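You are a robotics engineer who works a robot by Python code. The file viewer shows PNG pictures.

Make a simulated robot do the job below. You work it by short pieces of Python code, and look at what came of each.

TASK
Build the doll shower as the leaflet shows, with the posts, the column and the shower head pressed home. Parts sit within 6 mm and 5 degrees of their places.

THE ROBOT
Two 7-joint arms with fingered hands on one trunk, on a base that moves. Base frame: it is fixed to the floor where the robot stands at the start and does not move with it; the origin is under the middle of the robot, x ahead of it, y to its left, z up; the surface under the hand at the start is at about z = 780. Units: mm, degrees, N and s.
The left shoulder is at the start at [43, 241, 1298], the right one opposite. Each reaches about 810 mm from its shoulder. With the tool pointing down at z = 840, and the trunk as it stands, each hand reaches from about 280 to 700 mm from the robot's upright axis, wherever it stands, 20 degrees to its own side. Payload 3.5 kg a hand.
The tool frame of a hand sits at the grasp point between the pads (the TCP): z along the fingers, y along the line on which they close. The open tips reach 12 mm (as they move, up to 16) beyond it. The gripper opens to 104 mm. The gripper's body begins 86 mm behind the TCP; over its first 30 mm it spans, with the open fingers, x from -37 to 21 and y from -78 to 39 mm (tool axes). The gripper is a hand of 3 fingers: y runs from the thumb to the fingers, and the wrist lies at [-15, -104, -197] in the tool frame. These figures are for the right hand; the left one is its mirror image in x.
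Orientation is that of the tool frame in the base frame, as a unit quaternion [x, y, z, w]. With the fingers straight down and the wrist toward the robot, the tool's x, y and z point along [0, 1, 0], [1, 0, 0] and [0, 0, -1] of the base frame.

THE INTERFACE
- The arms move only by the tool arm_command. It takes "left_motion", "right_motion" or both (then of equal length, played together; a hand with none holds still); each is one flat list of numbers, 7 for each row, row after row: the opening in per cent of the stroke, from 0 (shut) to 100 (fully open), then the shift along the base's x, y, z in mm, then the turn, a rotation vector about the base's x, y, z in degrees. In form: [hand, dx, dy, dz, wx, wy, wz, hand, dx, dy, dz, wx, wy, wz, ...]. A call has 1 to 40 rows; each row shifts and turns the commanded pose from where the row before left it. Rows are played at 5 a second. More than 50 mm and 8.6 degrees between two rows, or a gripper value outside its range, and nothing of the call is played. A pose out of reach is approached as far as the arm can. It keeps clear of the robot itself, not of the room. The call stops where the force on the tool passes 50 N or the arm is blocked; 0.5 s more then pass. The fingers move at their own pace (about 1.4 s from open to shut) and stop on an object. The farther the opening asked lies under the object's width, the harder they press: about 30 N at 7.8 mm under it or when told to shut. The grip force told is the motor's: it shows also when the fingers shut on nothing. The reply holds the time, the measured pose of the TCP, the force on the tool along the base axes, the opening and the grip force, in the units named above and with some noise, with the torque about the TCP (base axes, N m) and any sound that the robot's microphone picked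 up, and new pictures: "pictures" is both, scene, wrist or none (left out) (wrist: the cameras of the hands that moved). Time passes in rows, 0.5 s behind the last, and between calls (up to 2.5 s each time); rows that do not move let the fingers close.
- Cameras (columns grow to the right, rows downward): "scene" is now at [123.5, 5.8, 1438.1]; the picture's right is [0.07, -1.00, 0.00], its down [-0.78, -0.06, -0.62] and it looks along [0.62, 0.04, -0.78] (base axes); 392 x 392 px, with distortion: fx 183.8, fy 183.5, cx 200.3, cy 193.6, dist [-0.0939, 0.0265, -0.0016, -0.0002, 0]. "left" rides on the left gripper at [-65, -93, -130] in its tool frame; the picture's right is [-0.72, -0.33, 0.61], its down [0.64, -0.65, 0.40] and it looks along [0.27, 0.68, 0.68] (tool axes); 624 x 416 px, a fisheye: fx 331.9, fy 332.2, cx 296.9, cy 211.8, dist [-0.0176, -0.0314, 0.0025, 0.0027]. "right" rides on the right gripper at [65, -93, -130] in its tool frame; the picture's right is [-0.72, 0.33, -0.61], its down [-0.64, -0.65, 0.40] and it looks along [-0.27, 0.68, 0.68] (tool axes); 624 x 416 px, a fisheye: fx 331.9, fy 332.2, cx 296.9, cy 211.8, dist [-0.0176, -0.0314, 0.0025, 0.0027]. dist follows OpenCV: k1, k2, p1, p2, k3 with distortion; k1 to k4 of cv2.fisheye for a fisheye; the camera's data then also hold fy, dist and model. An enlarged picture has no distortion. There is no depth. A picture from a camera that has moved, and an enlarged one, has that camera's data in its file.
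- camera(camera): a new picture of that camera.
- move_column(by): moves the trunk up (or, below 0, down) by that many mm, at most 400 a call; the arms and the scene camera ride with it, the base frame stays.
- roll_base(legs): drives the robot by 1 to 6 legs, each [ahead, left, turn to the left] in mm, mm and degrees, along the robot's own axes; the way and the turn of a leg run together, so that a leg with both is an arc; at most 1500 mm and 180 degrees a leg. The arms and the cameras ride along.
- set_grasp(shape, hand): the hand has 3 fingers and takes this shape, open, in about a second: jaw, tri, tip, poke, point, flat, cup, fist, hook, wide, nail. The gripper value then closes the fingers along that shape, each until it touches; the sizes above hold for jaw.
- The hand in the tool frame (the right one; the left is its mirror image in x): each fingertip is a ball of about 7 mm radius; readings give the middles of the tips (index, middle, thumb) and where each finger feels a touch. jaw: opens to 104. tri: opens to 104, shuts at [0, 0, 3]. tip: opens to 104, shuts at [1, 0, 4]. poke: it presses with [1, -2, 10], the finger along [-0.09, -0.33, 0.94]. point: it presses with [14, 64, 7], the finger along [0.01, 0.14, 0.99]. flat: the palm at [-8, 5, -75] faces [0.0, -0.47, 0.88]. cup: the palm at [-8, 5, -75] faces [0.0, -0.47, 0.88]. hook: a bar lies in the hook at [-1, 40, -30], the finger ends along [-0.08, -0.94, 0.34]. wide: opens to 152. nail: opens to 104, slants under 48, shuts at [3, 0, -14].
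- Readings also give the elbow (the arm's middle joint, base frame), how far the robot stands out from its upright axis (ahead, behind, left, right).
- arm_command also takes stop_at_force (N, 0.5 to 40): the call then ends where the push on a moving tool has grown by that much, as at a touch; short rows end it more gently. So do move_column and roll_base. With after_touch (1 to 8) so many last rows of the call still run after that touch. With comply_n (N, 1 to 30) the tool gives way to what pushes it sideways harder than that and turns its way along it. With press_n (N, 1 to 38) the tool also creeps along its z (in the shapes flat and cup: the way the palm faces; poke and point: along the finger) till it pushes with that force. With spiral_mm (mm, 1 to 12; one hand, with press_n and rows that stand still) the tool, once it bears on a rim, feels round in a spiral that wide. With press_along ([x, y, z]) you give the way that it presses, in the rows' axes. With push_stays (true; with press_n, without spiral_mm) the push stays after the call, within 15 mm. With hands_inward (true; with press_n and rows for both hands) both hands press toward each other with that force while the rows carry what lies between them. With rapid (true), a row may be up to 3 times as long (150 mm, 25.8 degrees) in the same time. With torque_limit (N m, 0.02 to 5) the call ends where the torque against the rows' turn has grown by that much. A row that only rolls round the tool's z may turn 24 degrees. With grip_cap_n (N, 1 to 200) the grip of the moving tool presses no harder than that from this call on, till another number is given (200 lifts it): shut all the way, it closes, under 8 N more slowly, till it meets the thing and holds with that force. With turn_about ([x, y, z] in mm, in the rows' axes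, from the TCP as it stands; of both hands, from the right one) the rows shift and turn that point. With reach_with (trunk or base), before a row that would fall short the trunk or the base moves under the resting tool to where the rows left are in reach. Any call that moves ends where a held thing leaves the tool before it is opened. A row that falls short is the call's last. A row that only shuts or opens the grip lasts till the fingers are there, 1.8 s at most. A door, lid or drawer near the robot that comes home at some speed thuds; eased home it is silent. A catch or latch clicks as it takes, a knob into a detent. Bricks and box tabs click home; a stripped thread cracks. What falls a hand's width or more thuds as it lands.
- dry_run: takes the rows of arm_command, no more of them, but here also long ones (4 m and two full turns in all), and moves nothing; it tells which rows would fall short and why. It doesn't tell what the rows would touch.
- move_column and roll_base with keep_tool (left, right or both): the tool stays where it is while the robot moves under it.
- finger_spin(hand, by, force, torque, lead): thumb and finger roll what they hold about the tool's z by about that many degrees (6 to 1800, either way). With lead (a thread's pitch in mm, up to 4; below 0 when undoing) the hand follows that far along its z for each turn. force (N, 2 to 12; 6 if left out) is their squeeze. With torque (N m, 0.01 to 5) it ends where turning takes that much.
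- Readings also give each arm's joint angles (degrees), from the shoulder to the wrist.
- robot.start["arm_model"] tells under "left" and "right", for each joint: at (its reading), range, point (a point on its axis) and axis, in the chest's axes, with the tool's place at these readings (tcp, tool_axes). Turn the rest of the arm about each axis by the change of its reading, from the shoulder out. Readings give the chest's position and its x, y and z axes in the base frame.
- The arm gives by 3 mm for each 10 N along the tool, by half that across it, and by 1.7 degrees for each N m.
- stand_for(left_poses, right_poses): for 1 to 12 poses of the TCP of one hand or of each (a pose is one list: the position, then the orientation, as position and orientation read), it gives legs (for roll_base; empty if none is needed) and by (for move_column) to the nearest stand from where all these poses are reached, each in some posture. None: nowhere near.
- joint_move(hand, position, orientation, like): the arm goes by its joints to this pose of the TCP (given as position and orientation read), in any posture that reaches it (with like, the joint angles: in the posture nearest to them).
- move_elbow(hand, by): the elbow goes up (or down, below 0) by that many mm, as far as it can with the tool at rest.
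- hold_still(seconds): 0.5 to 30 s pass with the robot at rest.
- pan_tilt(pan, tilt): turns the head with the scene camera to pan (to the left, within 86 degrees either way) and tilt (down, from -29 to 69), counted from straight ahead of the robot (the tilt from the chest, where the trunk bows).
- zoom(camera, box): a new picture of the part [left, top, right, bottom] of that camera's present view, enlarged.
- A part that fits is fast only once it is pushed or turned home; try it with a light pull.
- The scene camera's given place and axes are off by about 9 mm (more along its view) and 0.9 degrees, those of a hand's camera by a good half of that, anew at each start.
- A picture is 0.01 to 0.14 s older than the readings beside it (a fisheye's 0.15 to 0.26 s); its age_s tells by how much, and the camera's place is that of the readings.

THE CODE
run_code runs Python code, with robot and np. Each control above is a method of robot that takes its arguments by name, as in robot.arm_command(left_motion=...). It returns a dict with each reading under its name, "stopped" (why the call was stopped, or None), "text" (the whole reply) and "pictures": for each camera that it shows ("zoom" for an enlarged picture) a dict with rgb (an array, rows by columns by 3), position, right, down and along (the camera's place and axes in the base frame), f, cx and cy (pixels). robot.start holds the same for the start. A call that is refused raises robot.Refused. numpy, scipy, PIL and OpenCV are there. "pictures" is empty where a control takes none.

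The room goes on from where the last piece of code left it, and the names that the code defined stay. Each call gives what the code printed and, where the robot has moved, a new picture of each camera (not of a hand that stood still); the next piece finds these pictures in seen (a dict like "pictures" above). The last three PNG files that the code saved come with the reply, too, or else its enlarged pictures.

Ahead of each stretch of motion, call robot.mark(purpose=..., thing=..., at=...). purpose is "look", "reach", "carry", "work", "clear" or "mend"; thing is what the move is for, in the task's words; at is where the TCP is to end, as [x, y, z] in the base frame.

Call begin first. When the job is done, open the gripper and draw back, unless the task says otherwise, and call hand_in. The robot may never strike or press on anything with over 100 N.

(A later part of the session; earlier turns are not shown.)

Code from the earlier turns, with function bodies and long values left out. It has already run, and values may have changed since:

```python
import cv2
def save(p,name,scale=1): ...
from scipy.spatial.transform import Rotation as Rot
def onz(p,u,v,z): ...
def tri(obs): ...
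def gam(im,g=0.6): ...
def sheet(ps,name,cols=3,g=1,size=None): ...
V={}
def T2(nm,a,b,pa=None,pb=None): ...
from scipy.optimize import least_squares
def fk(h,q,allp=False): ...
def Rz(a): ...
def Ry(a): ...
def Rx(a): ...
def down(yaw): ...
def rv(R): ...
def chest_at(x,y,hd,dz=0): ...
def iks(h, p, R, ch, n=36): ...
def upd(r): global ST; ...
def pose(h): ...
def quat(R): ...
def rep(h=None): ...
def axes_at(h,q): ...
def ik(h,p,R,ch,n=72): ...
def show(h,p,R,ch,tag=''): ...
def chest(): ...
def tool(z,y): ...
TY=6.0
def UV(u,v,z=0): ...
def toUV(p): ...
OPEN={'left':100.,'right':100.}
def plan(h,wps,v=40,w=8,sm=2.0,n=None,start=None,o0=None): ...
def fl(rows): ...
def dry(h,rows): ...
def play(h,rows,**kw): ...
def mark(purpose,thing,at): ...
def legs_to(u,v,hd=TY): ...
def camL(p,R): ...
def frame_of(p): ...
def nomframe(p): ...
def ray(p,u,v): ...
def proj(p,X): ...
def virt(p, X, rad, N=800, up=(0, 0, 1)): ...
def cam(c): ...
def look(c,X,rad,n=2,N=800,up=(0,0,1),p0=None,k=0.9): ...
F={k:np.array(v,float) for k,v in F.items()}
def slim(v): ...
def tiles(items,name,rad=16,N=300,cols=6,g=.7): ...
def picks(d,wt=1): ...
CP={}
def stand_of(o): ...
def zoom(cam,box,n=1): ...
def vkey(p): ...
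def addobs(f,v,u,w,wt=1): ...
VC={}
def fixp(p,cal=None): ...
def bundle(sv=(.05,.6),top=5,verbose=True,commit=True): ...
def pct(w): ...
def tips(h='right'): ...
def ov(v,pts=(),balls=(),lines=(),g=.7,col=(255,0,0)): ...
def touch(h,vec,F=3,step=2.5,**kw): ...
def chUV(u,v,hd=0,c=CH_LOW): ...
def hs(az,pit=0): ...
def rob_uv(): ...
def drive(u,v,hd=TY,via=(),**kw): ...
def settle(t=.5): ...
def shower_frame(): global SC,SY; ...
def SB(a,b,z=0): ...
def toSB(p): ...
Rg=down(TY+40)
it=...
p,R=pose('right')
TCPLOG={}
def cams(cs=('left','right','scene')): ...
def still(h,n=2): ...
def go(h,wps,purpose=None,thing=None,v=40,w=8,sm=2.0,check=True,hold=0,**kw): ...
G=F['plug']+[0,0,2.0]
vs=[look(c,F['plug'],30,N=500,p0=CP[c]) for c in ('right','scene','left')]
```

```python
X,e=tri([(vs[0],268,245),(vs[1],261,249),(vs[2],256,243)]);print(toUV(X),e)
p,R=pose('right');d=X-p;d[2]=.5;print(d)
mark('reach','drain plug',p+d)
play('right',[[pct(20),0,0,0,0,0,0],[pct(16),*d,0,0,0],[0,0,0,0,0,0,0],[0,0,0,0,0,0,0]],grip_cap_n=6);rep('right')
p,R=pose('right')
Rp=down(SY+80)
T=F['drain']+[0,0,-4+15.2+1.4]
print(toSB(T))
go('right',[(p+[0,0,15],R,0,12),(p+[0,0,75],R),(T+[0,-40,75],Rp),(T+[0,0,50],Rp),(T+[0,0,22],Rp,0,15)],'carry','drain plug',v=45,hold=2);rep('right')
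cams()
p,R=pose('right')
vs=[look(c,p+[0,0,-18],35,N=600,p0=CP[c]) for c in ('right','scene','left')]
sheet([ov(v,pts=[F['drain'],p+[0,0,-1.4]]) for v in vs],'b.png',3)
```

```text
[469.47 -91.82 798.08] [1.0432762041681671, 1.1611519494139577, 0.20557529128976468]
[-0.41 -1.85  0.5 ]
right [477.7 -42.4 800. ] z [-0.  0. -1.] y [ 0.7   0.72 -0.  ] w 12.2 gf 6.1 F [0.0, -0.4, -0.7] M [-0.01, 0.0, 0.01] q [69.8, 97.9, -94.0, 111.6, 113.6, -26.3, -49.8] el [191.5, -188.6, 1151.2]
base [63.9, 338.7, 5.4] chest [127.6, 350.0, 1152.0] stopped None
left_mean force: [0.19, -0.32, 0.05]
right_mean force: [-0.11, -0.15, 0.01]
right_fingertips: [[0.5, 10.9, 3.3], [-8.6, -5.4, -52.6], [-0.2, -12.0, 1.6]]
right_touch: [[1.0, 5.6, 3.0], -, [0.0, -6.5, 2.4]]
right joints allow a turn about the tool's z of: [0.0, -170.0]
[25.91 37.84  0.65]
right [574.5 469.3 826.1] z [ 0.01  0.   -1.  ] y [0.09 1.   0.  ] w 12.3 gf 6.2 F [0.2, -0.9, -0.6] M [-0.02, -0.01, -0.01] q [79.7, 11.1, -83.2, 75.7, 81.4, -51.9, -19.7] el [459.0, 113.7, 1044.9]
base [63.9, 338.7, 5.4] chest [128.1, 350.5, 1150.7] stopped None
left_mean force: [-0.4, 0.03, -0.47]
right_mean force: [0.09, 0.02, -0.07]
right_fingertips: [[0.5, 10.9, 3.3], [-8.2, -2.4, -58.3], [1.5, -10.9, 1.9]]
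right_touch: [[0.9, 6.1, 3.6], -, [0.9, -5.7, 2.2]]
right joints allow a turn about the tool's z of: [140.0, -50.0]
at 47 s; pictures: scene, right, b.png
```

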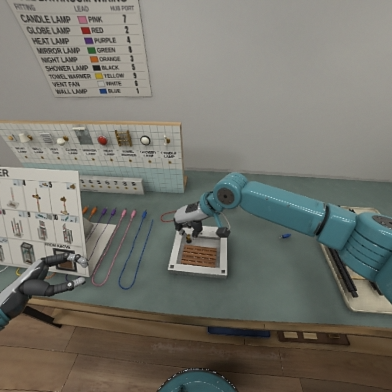

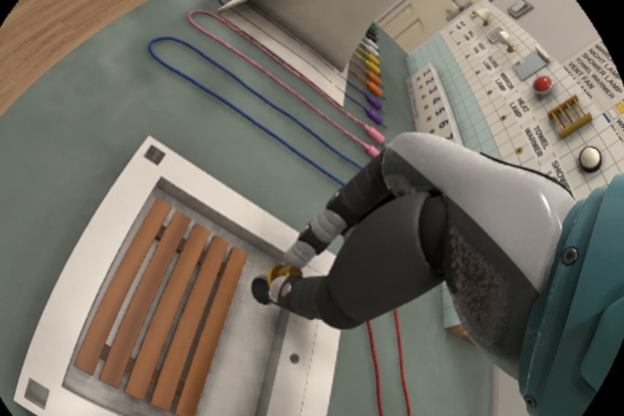

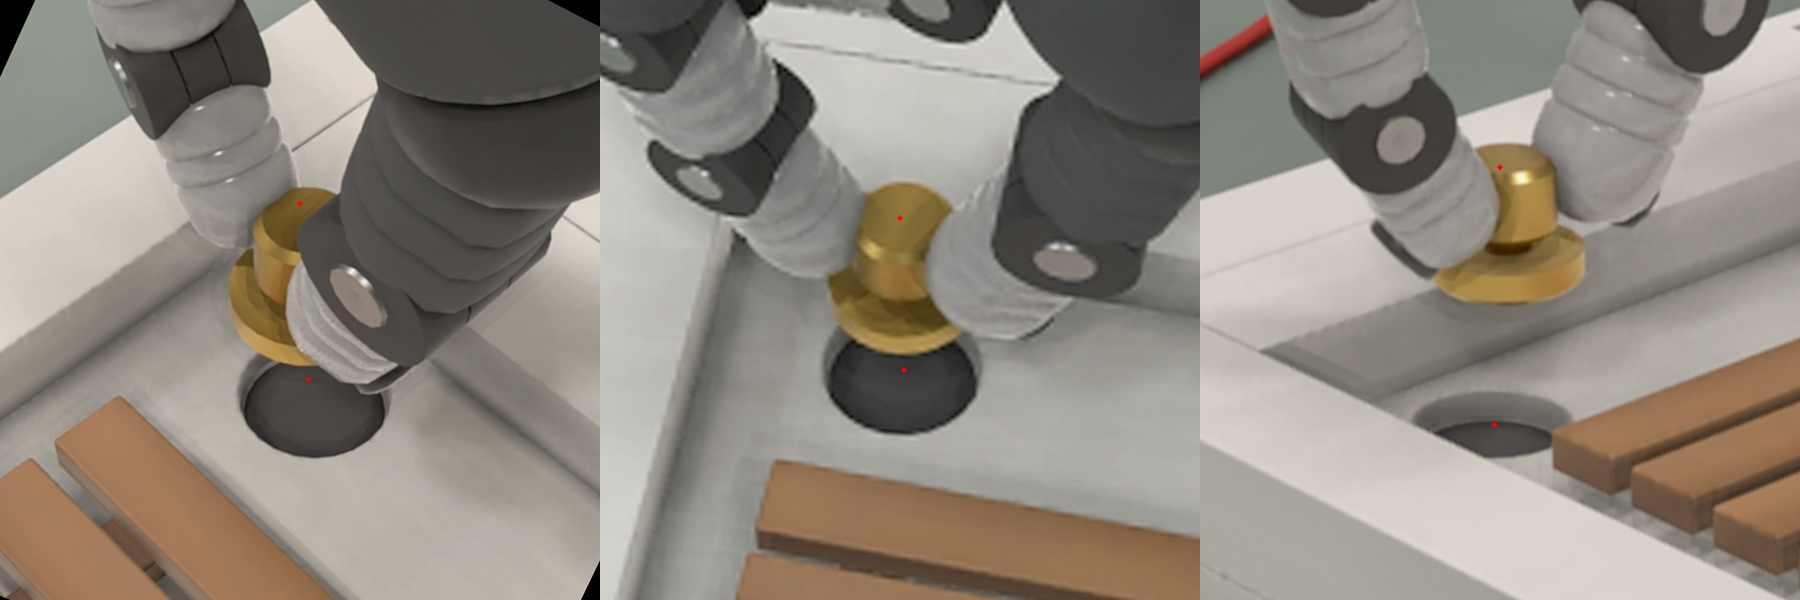

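```python
def ortho(v,C,half,res=.05,yaw=0):
    n=int(2*half/res);a=(np.arange(n)-(n-1)/2)*res;A,B=np.meshgrid(a,a)
    Pp=np.array(C)+np.stack([-B,-A,0*A],-1)@Rz(yaw).T
    s=dict(v['src']);q=proj(s,Pp.reshape(-1,3)).reshape(n,n,2).astype(np.float32)
    return cv2.remap(s['rgb'],q[...,0],q[...,1],cv2.INTER_LINEAR),Pp
def find_hole(c,f):
    X=F[f];p0=CP[c];q=proj(p0,X)[0];Hh,Ww=p0['rgb'].shape[:2]
    if not(8<q[0]<Ww-8 and 8<q[1]<Hh-8) or (X-p0['position'])@p0['along']<20: return None
    v=look(c,X,11,N=60,p0=p0);im,Pp=ortho(v,X,9.5,.05,SY);g=cv2.GaussianBlur(im.mean(2).astype(np.float32),(0,0),2)
    hi=np.percentile(g,75);n=len(g);area=np.pi*3.35**2 if f=='hC' else 10.6**2
    inner=g[n//2-35:n//2+35,n//2-35:n//2+35];th=(hi+np.percentile(inner,75))/2
    if hi-th<8: return None
    k,lab=cv2.connectedComponents((g<th).astype(np.uint8));l=lab[n//2,n//2]
    if l==0: return None
    m=lab==l
    if m[0].any() or m[-1].any() or m[:,0].any() or m[:,-1].any(): return None
    hull=cv2.convexHull(np.argwhere(m)[:,::-1].astype(np.int32));mm=np.zeros(m.shape,np.uint8);cv2.fillConvexPoly(mm,hull,1)
    A=mm.sum()*.0025
    if not .8<A/area<1.2: return None
    return v,Pp[mm>0].mean(0),A
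def register(cs=('left','right','scene'),fs=('hFL','hFR','hBL','hBR','hC')):
    for c in cs:
        out=[]
        for f in fs:
            r=find_hole(c,f)
            if r:
                v,X,A=r;addobs(f,v,*proj(v,X)[0]);out.append(f'{f} {toSB(X)[:2]-toSB(F[f])[:2]} A{A:.0f}')
        print(c,out)
register()
bundle((.02,.8));shower_frame();print(SC,SY)
for k in list(VC)[-3:]: print(k[0],np.array(k[1:4]),VC[k][3:])
def circ(C,r,n=90,R=np.eye(3)): t=np.linspace(0,2*np.pi,n);return np.array(C)+np.c_[r*np.cos(t),r*np.sin(t),0*t]@R.T
def fitcirc(obs,C0,r=None,z=None,r0=5):
    rs=[ray(v,u,w) for v,u,w in obs]
    def un(x): return np.array([x[0],x[1],x[2] if z is None else z]),(x[3] if r is None else r)
    def f(x):
        C,rr=un(x);out=[]
        for o,d in rs:
            h=o+d*(C[2]-o[2])/d[2]-C;nrm=h/np.linalg.norm(h);tg=np.array([-nrm[1],nrm[0],0]);m=np.cross(d,tg);m/=np.linalg.norm(m)
            out.append((np.linalg.norm(h)-rr)*abs(m@nrm))
        return np.r_[out,1e-4*(x-x0)]
    x0=np.r_[C0,r0];s=least_squares(f,x0);C,rr=un(s.x);return C,rr,np.abs(s.fun).max()
vr,vs_,vl=vs
D_,r_,e=fitcirc([(vr,237,390),(vr,315,457),(vr,270,444),(vr,370,437),(vs_,222,370),(vs_,382,374),(vs_,302,434),(vs_,250,415),(vs_,360,413),(vl,213,424),(vl,374,424),(vl,293,391),(vl,293,457)],F['drain'],r0=9.5);print(toSB(D_),r_,e)
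C_,r_,e=fitcirc([(vr,300,365),(vr,250,345),(vs_,302,354),(vs_,260,342),(vs_,345,342),(vl,310,304),(vl,260,298),(vl,360,296),(vl,385,272),(vl,237,276)],p+[0,0,-16],r=9);print(toSB(C_),r_,e)
sheet([ov(v,lines=[circ(D_,9.6),circ(C_,9)]) for v in vs],'b.png',3)
```

```text
left ['hFL [0.21 0.07] A114', 'hFR [0.03 0.2 ] A116', 'hBL [0.41 0.07] A107', 'hBR [-0.3   0.46] A103']
right ['hFL [-0.21 -2.46] A116', 'hFR [-0.14 -1.07] A119']
scene ['hFL [0.18 0.24] A118', 'hFR [0.19 0.29] A115', 'hC [0.03 0.33] A35']
left [-0.43 -0.33  0.17  1.78  2.02 -8.86] +- [0.05 0.06 0.05 0.79 0.87 0.93] rms 0.20
right [ 0.18 -0.27  0.78  0.06  1.95 -5.26] +- [0.07 0.08 0.06 0.85 0.74 0.86] rms 0.21
scene [-0.05  0.41 -0.27 -4.68 -1.59 10.37] +- [0.06 0.05 0.04 0.77 1.04 0.86] rms 0.29
cost 73.2 evid 367.0 [('dkFR', 'scene', 0.99), ('b2R', 'scene', 0.83), ('t1R', 'right', 0.73), ('gR', 'scene', 0.68), ('b1R', 'right', 0.67)]
[553.64 429.06 803.35] 4.9875354485215055
scene [ 247.5  370.2 1302.6] [0.15 0.29 0.24]
right [499.1 380.4 954.5] [ 0.89 -0.71 -0.08]
scene [ 247.7  370.2 1302.1] [ 0.23  0.12 -0.14]
[ 26.02  37.77 -11.84] 9.527588869013725 0.26523555482648237
[23.96 37.14  7.98] 9 0.5394649929550512
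at 47 s; pictures: b.png
```

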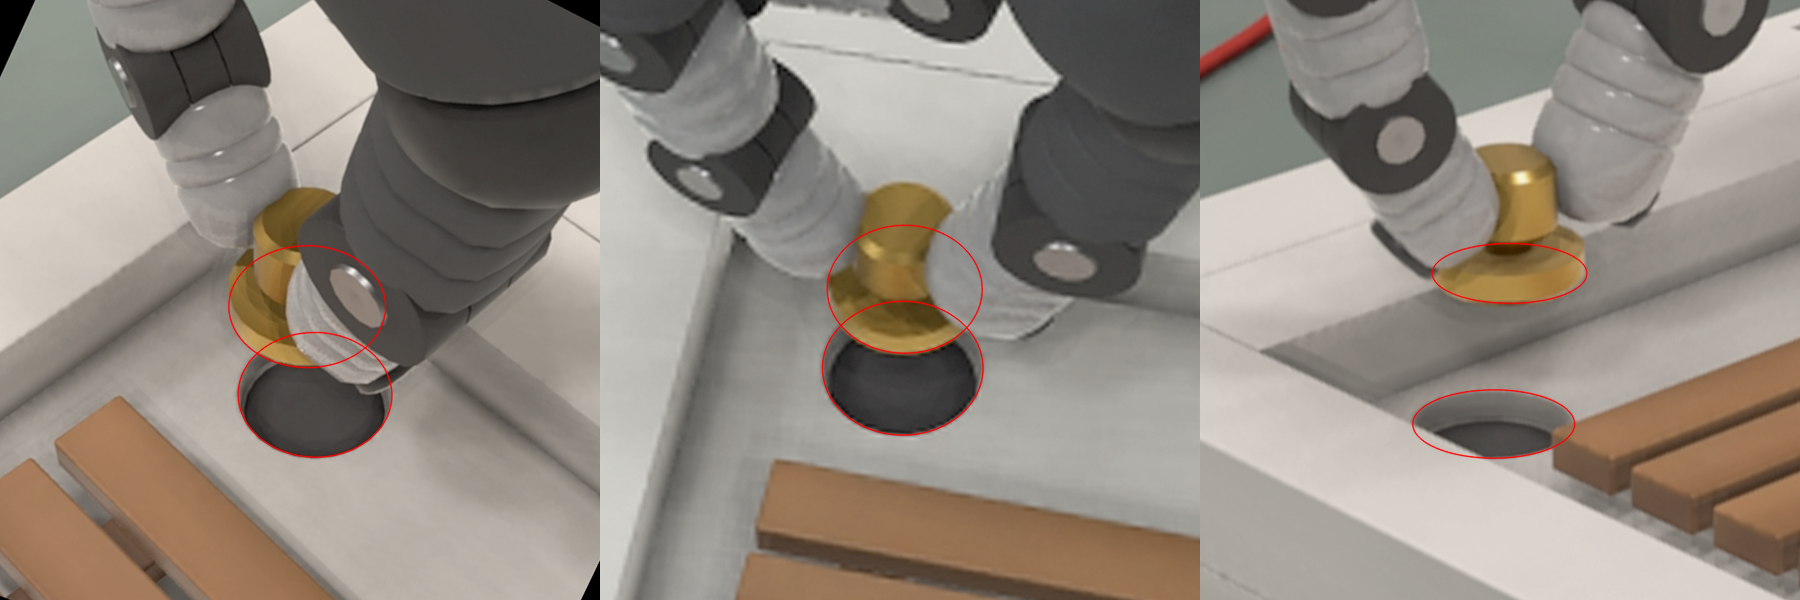

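```python
p,R=pose('right');d=D_-C_
go('right',[(p+[d[0],d[1],-10],R),(p+[d[0],d[1],-17.5],R,0,6)],'carry','drain plug',v=12,sm=1)
touch('right',[0,0,-8],F=2.5,step=1.2);rep('right');print(pose('right')[0]-p)
cams()
vs=[look(c,F['drain']+[0,0,5],30,N=500,p0=CP[c]) for c in ('right','scene','left')]
sheet([ov(v,lines=[circ(D_,9.6)]) for v in vs],'b.png',3)
```

```text
STOPPED: stopped in row 7 (right hand): the force on the tool changed by as much as was asked; the commanded pose now lies on the row's line, as far along as the tool got
right [575.6 470.8 803.6] z [ 0.01  0.   -1.  ] y [0.09 1.   0.  ] w 12.5 gf 6.2 F [-0.1, 0.5, 0.5] M [-0.01, 0.01, -0.02] q [78.1, 9.9, -84.8, 72.2, 82.0, -49.4, -22.3] el [456.3, 116.4, 1037.3]
base [63.9, 338.7, 5.4] chest [127.9, 350.5, 1151.0] stopped stopped in row 7 (right hand): the force on the tool changed by as much as was asked; the commanded pose now lies on the row's line, as far along as the tool got
right_fingertips: [[0.5, 10.9, 3.3], [-8.2, -2.4, -58.3], [1.4, -12.4, 2.4]]
right_touch: [[1.5, 7.0, 4.8], -, [0.2, -5.7, 2.1]]
right joints allow a turn about the tool's z of: [130.0, -40.0]
stopped in row 7 (right hand): the force on the tool changed by as much as was asked; the commanded pose now lies on the row's line, as far along as the tool got
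[  1.1   1.5 -22.5]
at 50 s; pictures: scene, right, b.png
```

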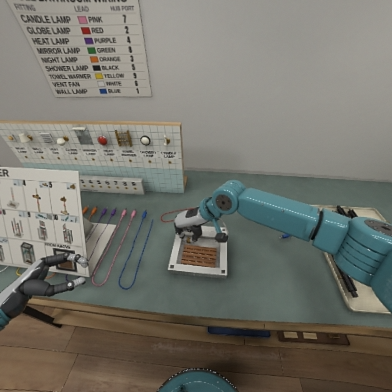

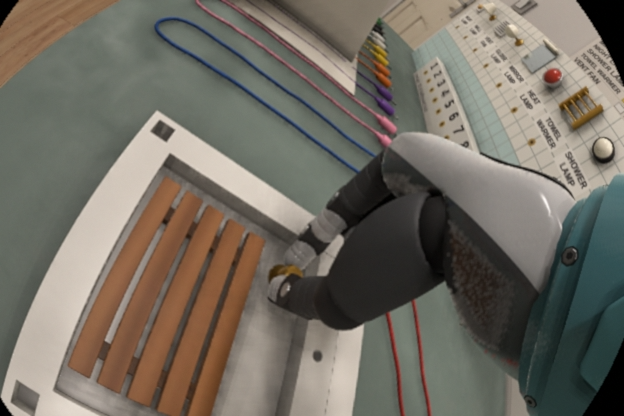

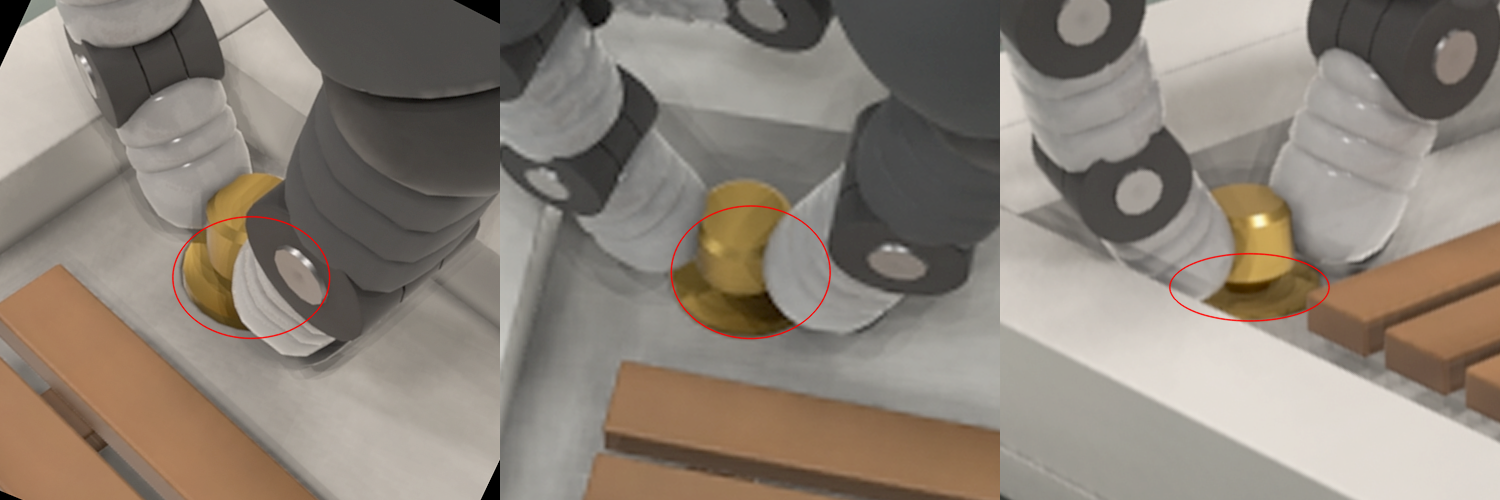

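```python
for nm,a,b in [('tip',(527,866),(766,691)),('top',(387,116),(148,245)),('s2',(420,287),(292,349)),('s1',(444,414),(400,425)),('sh',(518,813),(727,662))]:
    X,e=tri([(V['col','r'],*a),(V['col','l'],*b)]);F['c_'+nm]=X;print(nm,toUV(X),np.round(e,2))
for nm,key,a,b in [('p1tL','p1t',(166,132),(148,81)),('p1tR','p1t',(288,161),(275,64)),('p2tL','p2t',(166,140),(152,90)),('p2tR','p2t',(295,153),(273,61)),('p3a','p3f',(189,118),(150,71)),('p3b','p3f',(268,121),(223,53)),('p4tL','p4t',(149,154),(148,106)),('p4tR','p4t',(281,149),(262,70)),('p3pin','p3n',(171,291),(236,227))]:
    F[nm],e=tri([(V[key,'r'],*a),(V[key,'l'],*b)]);print(nm,toUV(F[nm]),np.round(e,2))
ax=F['c_top']-F['c_tip'];cy=np.degrees(np.arctan2(ax[1],ax[0]));ax[2]=0;ax/=np.linalg.norm(ax);print(cy)
p,R=pose('right');side=Rz(SY)@[0,-1,0]
mark('clear','drain plug',p+[0,0,75])
play('right',[[pct(16),*(side*.8+[0,0,.5]),0,0,0],[pct(17),*(side*.8+[0,0,1]),0,0,0],[pct(17),0,0,6,0,0,0],[pct(18),0,0,15,0,0,0],[pct(30),0,-10,30,0,0,-4],[pct(50),0,-15,20,0,0,-8]])
upd(robot.set_grasp(shape='jaw',hand='right'));OPEN['right']=100
G=F['c_tip']+ax*97;G[2]=796
Rg=down(cy-90)
go('right',[(UV(590,80,900),down(TY-5),50),(G+[0,0,70],Rg,pct(17)),(G+[0,0,40],Rg,pct(17),20)],'reach','column',v=45,w=8.4,hold=2);rep('right')
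cams()
vs=[look(c,G+[0,0,15],60,N=600,p0=CP[c]) for c in ('right','scene','left')]
sheet([ov(v,lines=[[F['c_tip'],F['c_top']]],balls=[(t,7) for t in tips()]) for v in vs],'b.png',3)
sheet([look(c,F['drain']+[0,0,5],30,N=400,p0=CP[c]) for c in ('scene','left')],'a.png',2)
```

```text
tip [ 511.16 -232.34  788.68] [0.39 0.39]
top [ 754.85 -232.84  787.55] [0.2 0.2]
s2 [ 689.03 -233.09  787.27] [0.08 0.08]
s1 [ 643.74 -233.03  788.28] [0.14 0.14]
sh [ 524.52 -232.65  788.54] [0.13 0.13]
p1tL [771.82 -42.75 806.89] [0.14 0.14]
p1tR [771.79 -58.11 806.91] [0.09 0.09]
p2tL [ 780.93 -118.78  806.79] [0.16 0.16]
p2tR [ 781.22 -134.21  806.47] [0.05 0.05]
p3a [ 816.63 -157.33  803.85] [0.18 0.18]
p3b [ 816.64 -166.82  803.69] [0.03 0.03]
p4tL [ 795.12 -193.73  806.83] [0.18 0.18]
p4tR [ 795.86 -209.37  806.04] [0.05 0.05]
p3pin [ 512.63 -159.97  799.01] [0.02 0.02]
5.882219240043854
right [ 629.1 -167.2  835.8] z [-0.01  0.01 -1.  ] y [ 0.1  -1.   -0.01] w 19.7 gf 0.1 F [0.0, -0.1, -0.5] M [0.01, 0.0, -0.01] q [74.3, 64.8, -74.8, 79.7, 45.6, -90.5, 107.4] el [336.7, -135.4, 1085.0]
base [63.9, 338.7, 5.4] chest [128.0, 350.5, 1151.0] stopped None
left_mean force: [0.02, -0.2, 0.45]
right_mean force: [-0.25, 0.15, -0.06]
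right_fingertips: [[6.6, 15.5, 4.3], [-11.4, 15.7, 3.0], [-0.5, -15.1, 2.7]]
right joints allow a turn about the tool's z of: [50.0, -80.0]
at 58 s; pictures: scene, right, b.png, a.png
```

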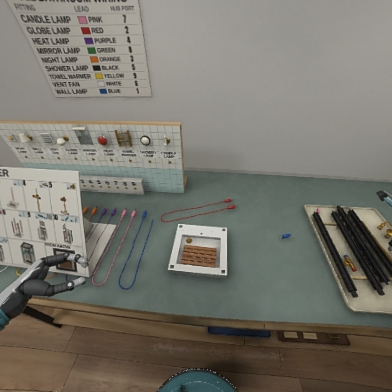

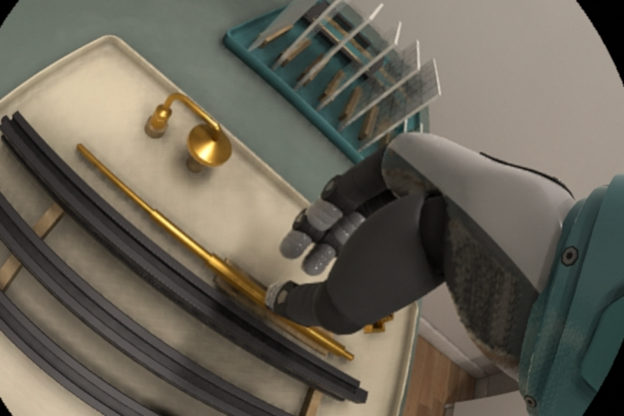

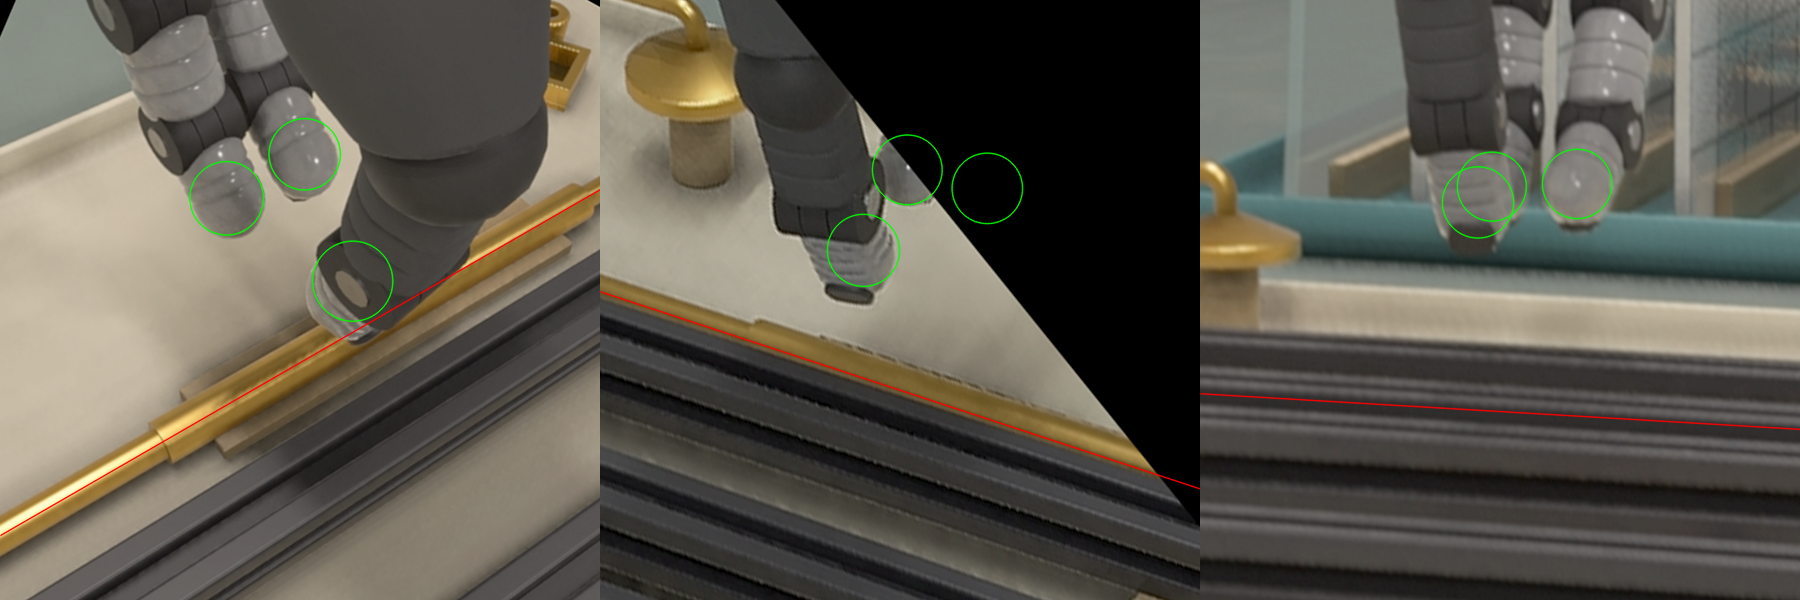

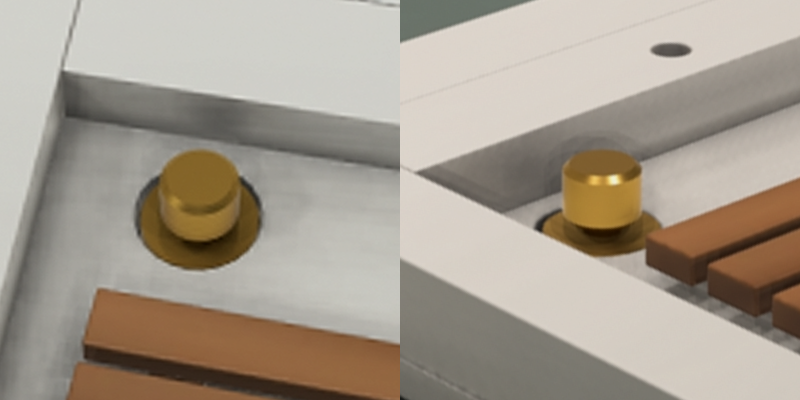

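```python
def lk(c,X,rad,N=400): return look(c,X,rad,N=N,p0=CP[c])
it=[(f,'right') for f in ['c_tip','c_sh','c_s1','c_s2','c_top','p4tR','p4tL','t4b','t4a','p3a']]+[(F['c_tip']+ax*110,'right'),(UV(730,-297,805),'right')]
tiles(it,'a.png',rad=12)
```

```text
at 58 s; pictures: a.png
```

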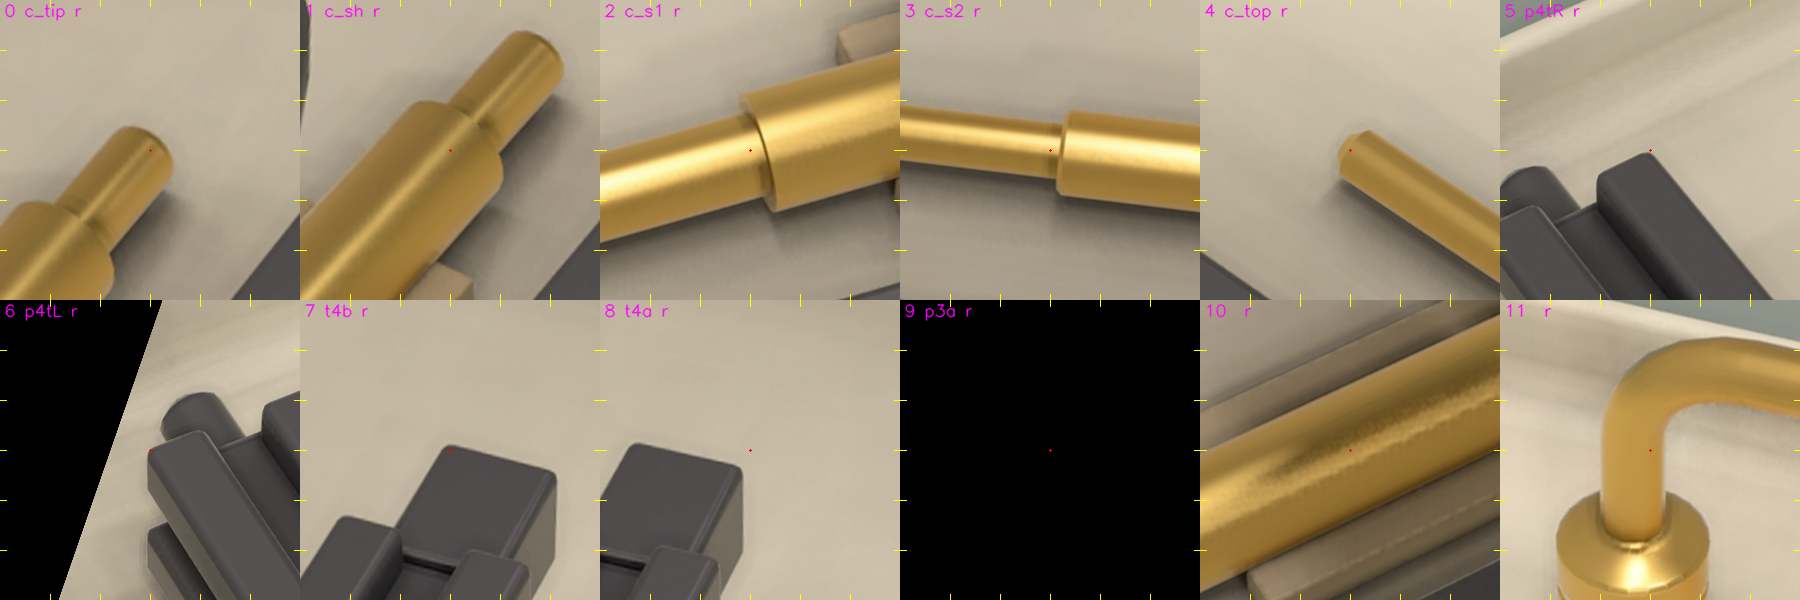

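```python
Rg=Rz(cy)@Rx(4)@down(-90)
G=F['c_tip']+ax*97+Rz(cy)@[0,-1.5,0];G[2]=796
go('right',[(G+[0,0,22],Rg,pct(14.5))],'reach','column',v=14,sm=1)
touch('right',[0,0,-25],F=2.5,step=2.5);rep('right');print(pose('right')[0]-G)
cams()
vs=[look(c,G+[0,0,0],35,N=600,p0=CP[c]) for c in ('right','scene')]
sheet([ov(v,lines=[[F['c_tip'],F['c_top']]]) for v in vs],'b.png',2)
```

```text
STOPPED: stopped in row 10 (right hand): the force on the tool changed by as much as was asked; the commanded pose now lies on the row's line, as far along as the tool got
right [ 629.8 -168.5  797.3] z [-0.01  0.07 -1.  ] y [ 0.11 -0.99 -0.07] w 14.6 gf 0.1 F [0.0, -1.0, 1.3] M [-0.01, -0.02, -0.01] q [70.1, 63.5, -74.2, 74.7, 47.4, -83.6, 106.5] el [337.7, -129.9, 1074.5]
base [63.9, 338.7, 5.4] chest [128.0, 350.5, 1151.0] stopped stopped in row 10 (right hand): the force on the tool changed by as much as was asked; the commanded pose now lies on the row's line, as far along as the tool got
right_fingertips: [[6.2, 13.7, 4.0], [-10.7, 14.2, 2.3], [0.4, -15.5, 2.7]]
right_touch: [[7.2, 12.1, 9.9], -, -]
right joints allow a turn about the tool's z of: [50.0, -70.0]
stopped in row 10 (right hand): the force on the tool changed by as much as was asked; the commanded pose now lies on the row's line, as far along as the tool got
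[0.51 0.69 1.3 ]
at 62 s; pictures: scene, right, b.png
```

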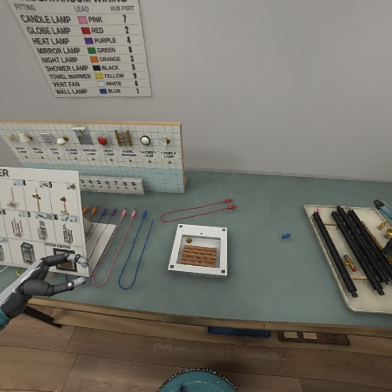

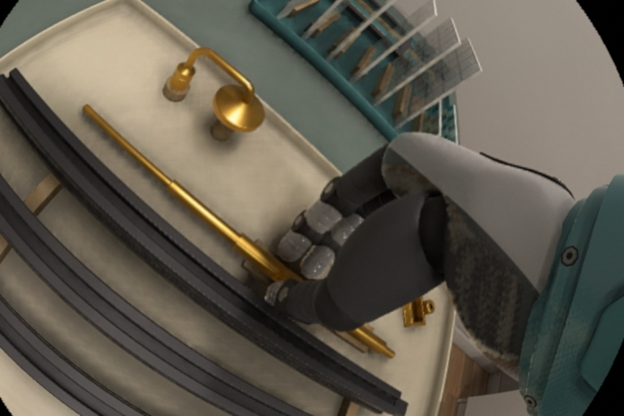

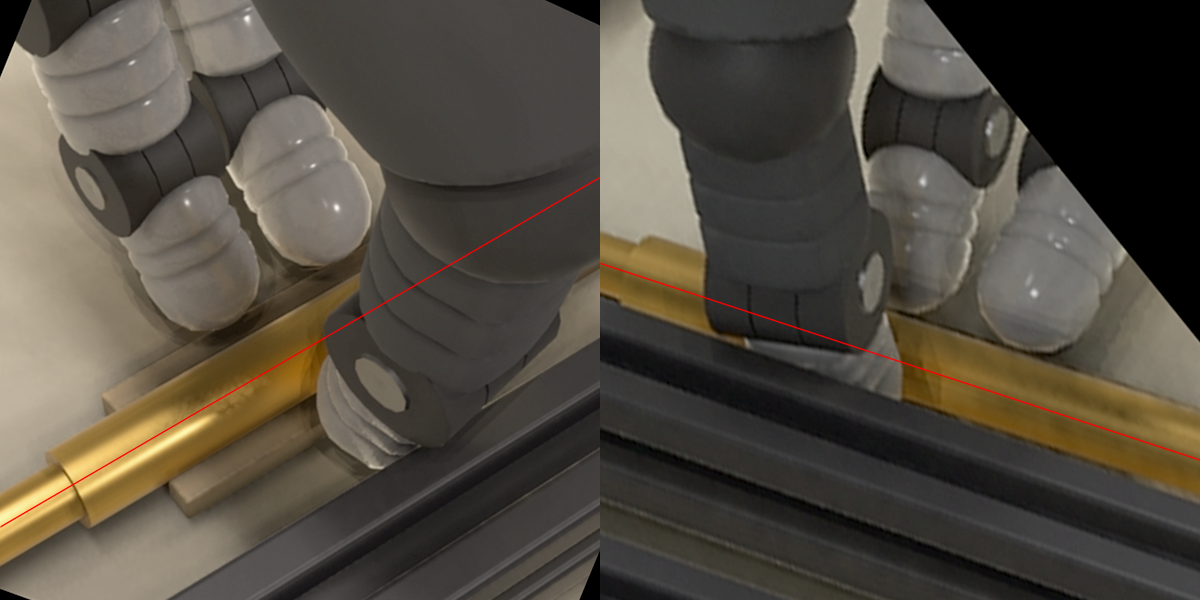

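```python
p,R=pose('right');mark('reach','column',p)
d=Rz(cy)@[0,1.0,0]
play('right',[[pct(10),*d,0,0,0],[0,0,0,0,0,0,0],[0,0,0,0,0,0,0]],grip_cap_n=10);rep('right')
mark('carry','column',p+[0,0,30])
play('right',[[0,0,0,3,0,0,0],[0,0,0,6,0,0,0],[0,0,0,8,0,0,0],[0,0,0,8,0,0,0],[0,0,0,5,0,0,0]]+still('right',3));rep('right')
cams()
p,R=pose('right')
vs=[look(c,p+[0,0,-8],35,N=600,p0=CP[c]) for c in ('right','scene','left')]
sheet([ov(v,lines=[[F['c_tip']+[0,0,30],F['c_top']+[0,0,30]]]) for v in vs],'b.png',3)
```

```text
right [ 631.  -169.7  798.8] z [-0.01  0.06 -1.  ] y [ 0.11 -0.99 -0.06] w 9.5 gf 9.9 F [0.2, -2.6, 2.7] M [-0.04, 0.03, 0.0] q [70.1, 63.5, -74.2, 74.9, 47.3, -83.8, 106.6] el [340.7, -129.0, 1073.9]
base [63.9, 338.7, 5.4] chest [127.9, 350.4, 1151.0] stopped None
left_mean force: [0.09, 0.32, 0.39]
right_mean force: [0.19, -2.13, 2.39]
right_fingertips: [[5.7, 10.3, 2.7], [-11.1, 13.2, 3.2], [-0.4, -5.9, 0.4]]
right_touch: [[9.8, 9.9, 11.1], [-14.3, 9.7, 9.7], [-0.3, -1.0, 6.2]]
right joints allow a turn about the tool's z of: [50.0, -70.0]
STOPPED: stopped in row 4 (right hand): the held thing left the tool; the commanded pose is now the measured one
right [ 628.9 -168.   807.9] z [-0.01  0.07 -1.  ] y [ 0.11 -0.99 -0.07] w 0.1 gf 3.5 F [0.3, 0.1, -0.1] M [-0.01, -0.01, 0.0] q [70.7, 64.2, -73.4, 76.2, 47.5, -85.2, 106.2] el [337.6, -132.2, 1076.0]
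base [63.9, 338.7, 5.4] chest [128.0, 350.5, 1151.0] stopped stopped in row 4 (right hand): the held thing left the tool; the commanded pose is now the measured one
right_fingertips: [[5.8, 6.1, 4.2], [-11.1, 6.6, 4.2], [0.0, -6.3, 3.3]]
right joints allow a turn about the tool's z of: [50.0, -70.0]
stopped in row 4 (right hand): the held thing left the tool; the commanded pose is now the measured one
at 64 s; pictures: scene, right, b.png
```

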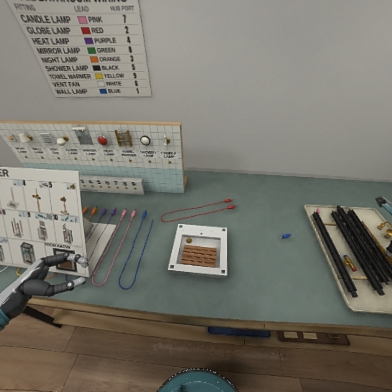

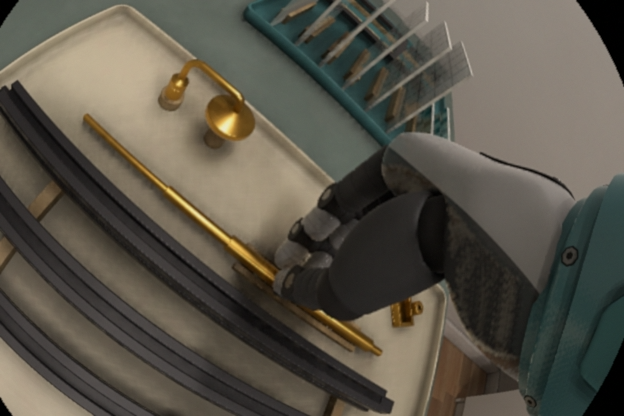

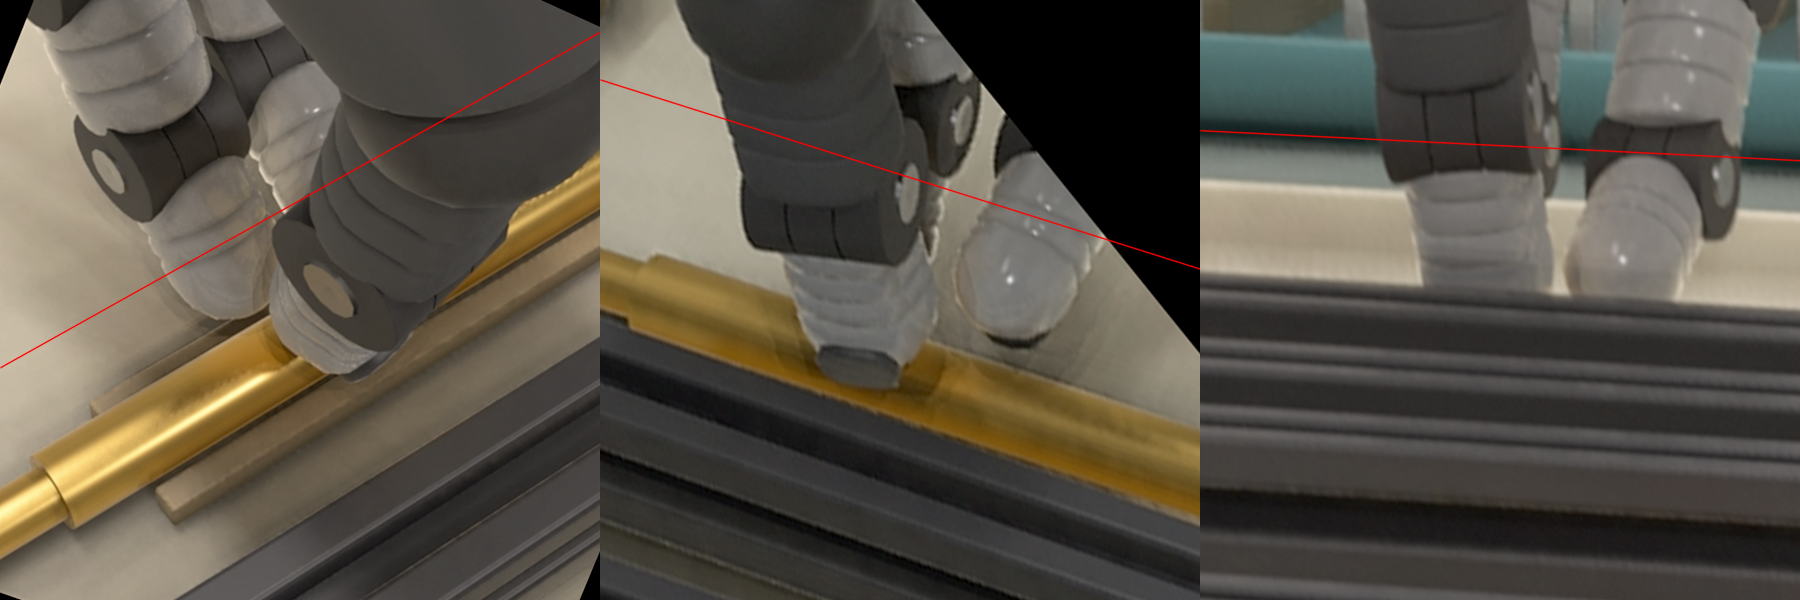

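```python
Rg=Rz(cy)@Rx(1)@down(-90)
G=F['c_tip']+ax*149+Rz(cy)@[0,-.8,0];G[2]=796
go('right',[(G+[0,0,16],Rg,pct(13.5))],'mend','column',v=18,sm=1,hold=1,grip_cap_n=15);rep('right')
touch('right',[0,0,-19],F=3,step=2.5);rep('right');print(pose('right')[0]-G)
cams()
vs=[look(c,G+[0,0,0],35,N=600,p0=CP[c]) for c in ('right','scene')]
sheet([ov(v,lines=[[F['c_tip'],F['c_top']]]) for v in vs],'b.png',2)
```

```text
right [ 681.4 -162.1  812.7] z [-0.    0.02 -1.  ] y [ 0.11 -0.99 -0.02] w 14.1 gf 0.1 F [-0.3, -0.4, 0.6] M [0.0, 0.02, 0.02] q [75.0, 52.7, -73.3, 59.4, 42.9, -84.5, 100.6] el [382.6, -90.6, 1067.2]
base [63.9, 338.7, 5.4] chest [128.0, 350.5, 1151.0] stopped None
right_fingertips: [[5.3, 14.0, 3.6], [-10.8, 14.1, 3.8], [-0.2, -15.0, 3.0]]
right joints allow a turn about the tool's z of: [20.0, -80.0]
STOPPED: stopped in row 8 (right hand): the force on the tool changed by as much as was asked; the commanded pose now lies on the row's line, as far along as the tool got
right [ 682.4 -163.2  796.7] z [-0.    0.02 -1.  ] y [ 0.11 -0.99 -0.02] w 12.3 gf 0.0 F [1.0, -0.2, -0.9] M [-0.01, 0.01, 0.02] q [73.6, 51.5, -73.1, 57.2, 42.4, -82.5, 100.8] el [383.7, -85.9, 1060.6]
base [63.9, 338.7, 5.4] chest [127.9, 350.6, 1150.9] stopped stopped in row 8 (right hand): the force on the tool changed by as much as was asked; the commanded pose now lies on the row's line, as far along as the tool got
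right_fingertips: [[5.3, 14.0, 3.6], [-10.8, 14.1, 3.8], [-0.2, -15.0, 3.0]]
right joints allow a turn about the tool's z of: [20.0, -80.0]
stopped in row 8 (right hand): the force on the tool changed by as much as was asked; the commanded pose now lies on the row's line, as far along as the tool got
[ 1.45 -0.04  0.7 ]
at 68 s; pictures: scene, right, b.png
```

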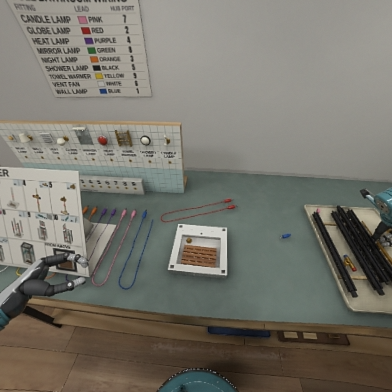

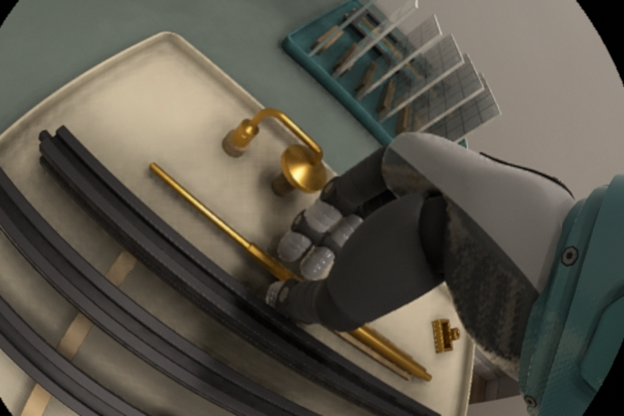

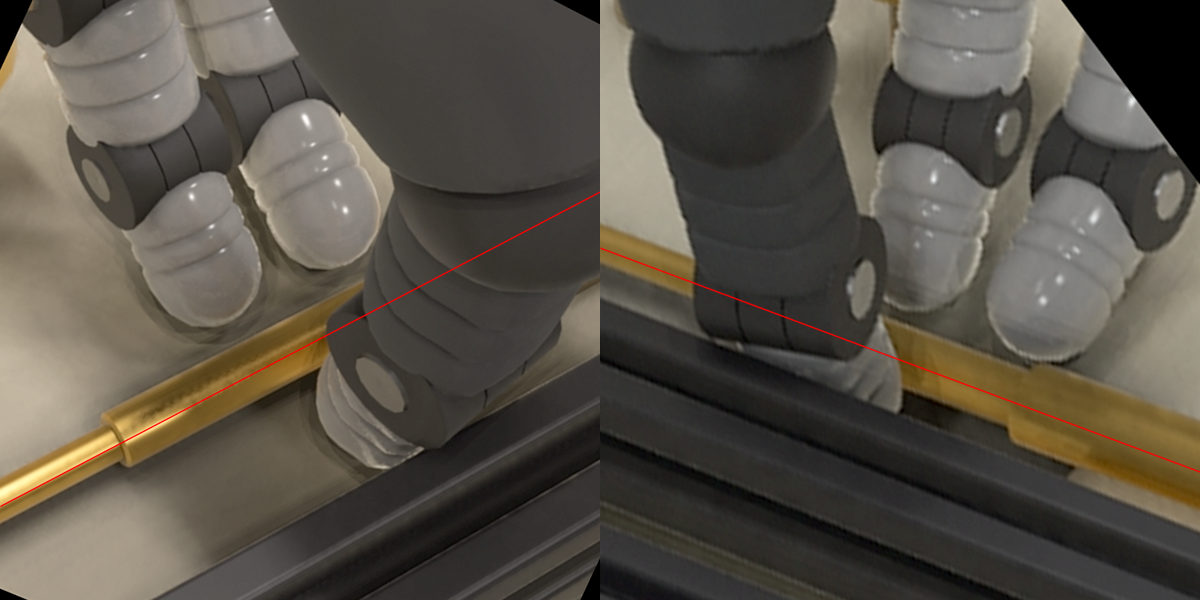

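```python
mark('mend','column',G)
play('right',still('right',4),press_n=3);rep('right')
play('right',[[0,0,0,0,0,0,0]]*3,press_n=3,grip_cap_n=10);rep('right')
cams()
vs=[look(c,G+[0,0,0],35,N=600,p0=CP[c]) for c in ('right','scene')]
sheet([ov(v,lines=[[F['c_tip'],F['c_top']]]) for v in vs],'b.png',2)
```

```text
right [ 682.4 -162.9  795.4] z [ 0.    0.02 -1.  ] y [ 0.11 -0.99 -0.02] w 15.4 gf 0.0 F [1.4, -1.2, 3.3] M [-0.04, -0.05, 0.0] q [73.4, 51.3, -73.1, 56.9, 42.2, -82.2, 100.9] el [382.2, -85.4, 1061.1]
base [63.9, 338.7, 5.4] chest [127.8, 350.7, 1151.0] stopped None
left_mean force: [-0.07, 0.01, -0.24]
right_mean force: [0.04, -0.08, 2.12]
right_fingertips: [[5.3, 14.0, 3.6], [-10.8, 14.1, 3.8], [-0.4, -13.8, 2.1]]
right_touch: [[10.0, 14.2, 12.7], [-7.1, 12.3, 12.4], [0.0, -30.3, -10.5]]
right joints allow a turn about the tool's z of: [20.0, -80.0]
right [ 682.1 -163.   795.9] z [-0.    0.02 -1.  ] y [ 0.11 -0.99 -0.02] w 0.7 gf 4.6 F [-0.3, -2.4, 4.3] M [-0.02, 0.02, 0.02] q [73.5, 51.3, -73.1, 56.9, 42.2, -82.3, 100.8] el [382.2, -85.4, 1061.1]
base [63.9, 338.7, 5.4] chest [127.7, 350.6, 1151.0] stopped None
left_mean force: [0.11, -0.08, -0.17]
right_mean force: [0.26, -1.93, 2.9]
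right_fingertips: [[5.7, 4.9, 5.0], [-10.8, 6.1, 3.7], [0.6, -10.4, 3.2]]
right_touch: [[6.6, 1.2, 6.5], [-10.3, 2.4, 8.3], [0.1, -4.5, 5.5]]
right joints allow a turn about the tool's z of: [20.0, -80.0]
at 71 s; pictures: scene, right, b.png
```

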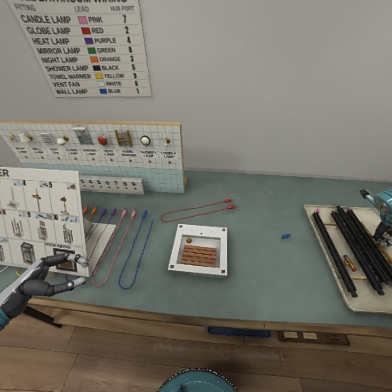

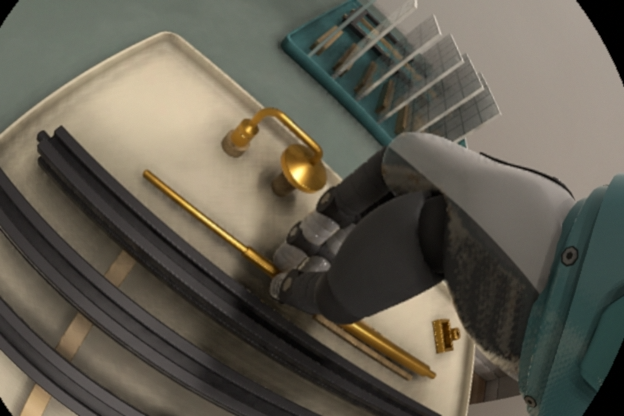

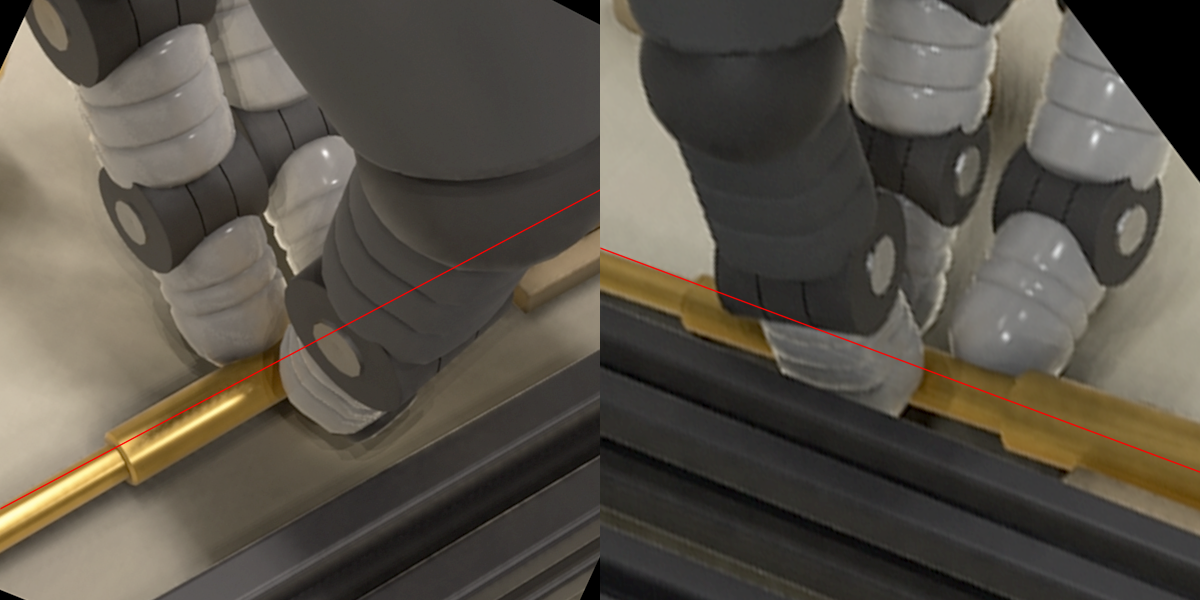

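```python
p,R=pose('right');foot=F['c_tip'].copy();foot[2]=786
def pivot(p,R,foot,axis,ang,lift=0):
    Q_=Rot.from_rotvec(np.radians(ang)*np.array(axis)).as_matrix();return foot+Q_@(p-foot)+[0,0,lift],Q_@R
axr=Rz(cy)@[0,-1,0]
go('right',[pivot(p,R,foot,axr,3.5,1)],'carry','column',v=3,sm=1,hold=4);rep('right')
cams()
vs=[look(c,G+[0,0,0],35,N=600,p0=CP[c]) for c in ('right','scene')]
sheet([ov(v,lines=[[F['c_tip'],F['c_top']]]) for v in vs],'b.png',2)
```

```text
STOPPED: stopped in row 7 (right hand): the held thing left the tool; the commanded pose is now the measured one
right [ 679.6 -163.4  804. ] z [ 0.05  0.02 -1.  ] y [ 0.1  -0.99 -0.02] w 0.0 gf 5.0 F [0.5, 0.0, 0.9] M [0.0, 0.05, 0.01] q [72.5, 54.7, -72.1, 63.0, 41.8, -82.2, 104.5] el [373.1, -96.1, 1061.2]
base [63.9, 338.7, 5.4] chest [127.9, 350.5, 1151.0] stopped stopped in row 7 (right hand): the held thing left the tool; the commanded pose is now the measured one
left_mean force: [0.24, 0.18, 0.53]
right_mean force: [0.41, -0.49, -0.51]
right_fingertips: [[6.0, 3.8, 3.0], [-11.2, 1.9, 3.6], [-0.4, -5.1, 1.8]]
right_touch: [-, [-12.0, -0.9, 7.6], -]
right joints allow a turn about the tool's z of: [30.0, -70.0]
stopped in row 7 (right hand): the held thing left the tool; the commanded pose is now the measured one
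at 73 s; pictures: scene, right, b.png
```

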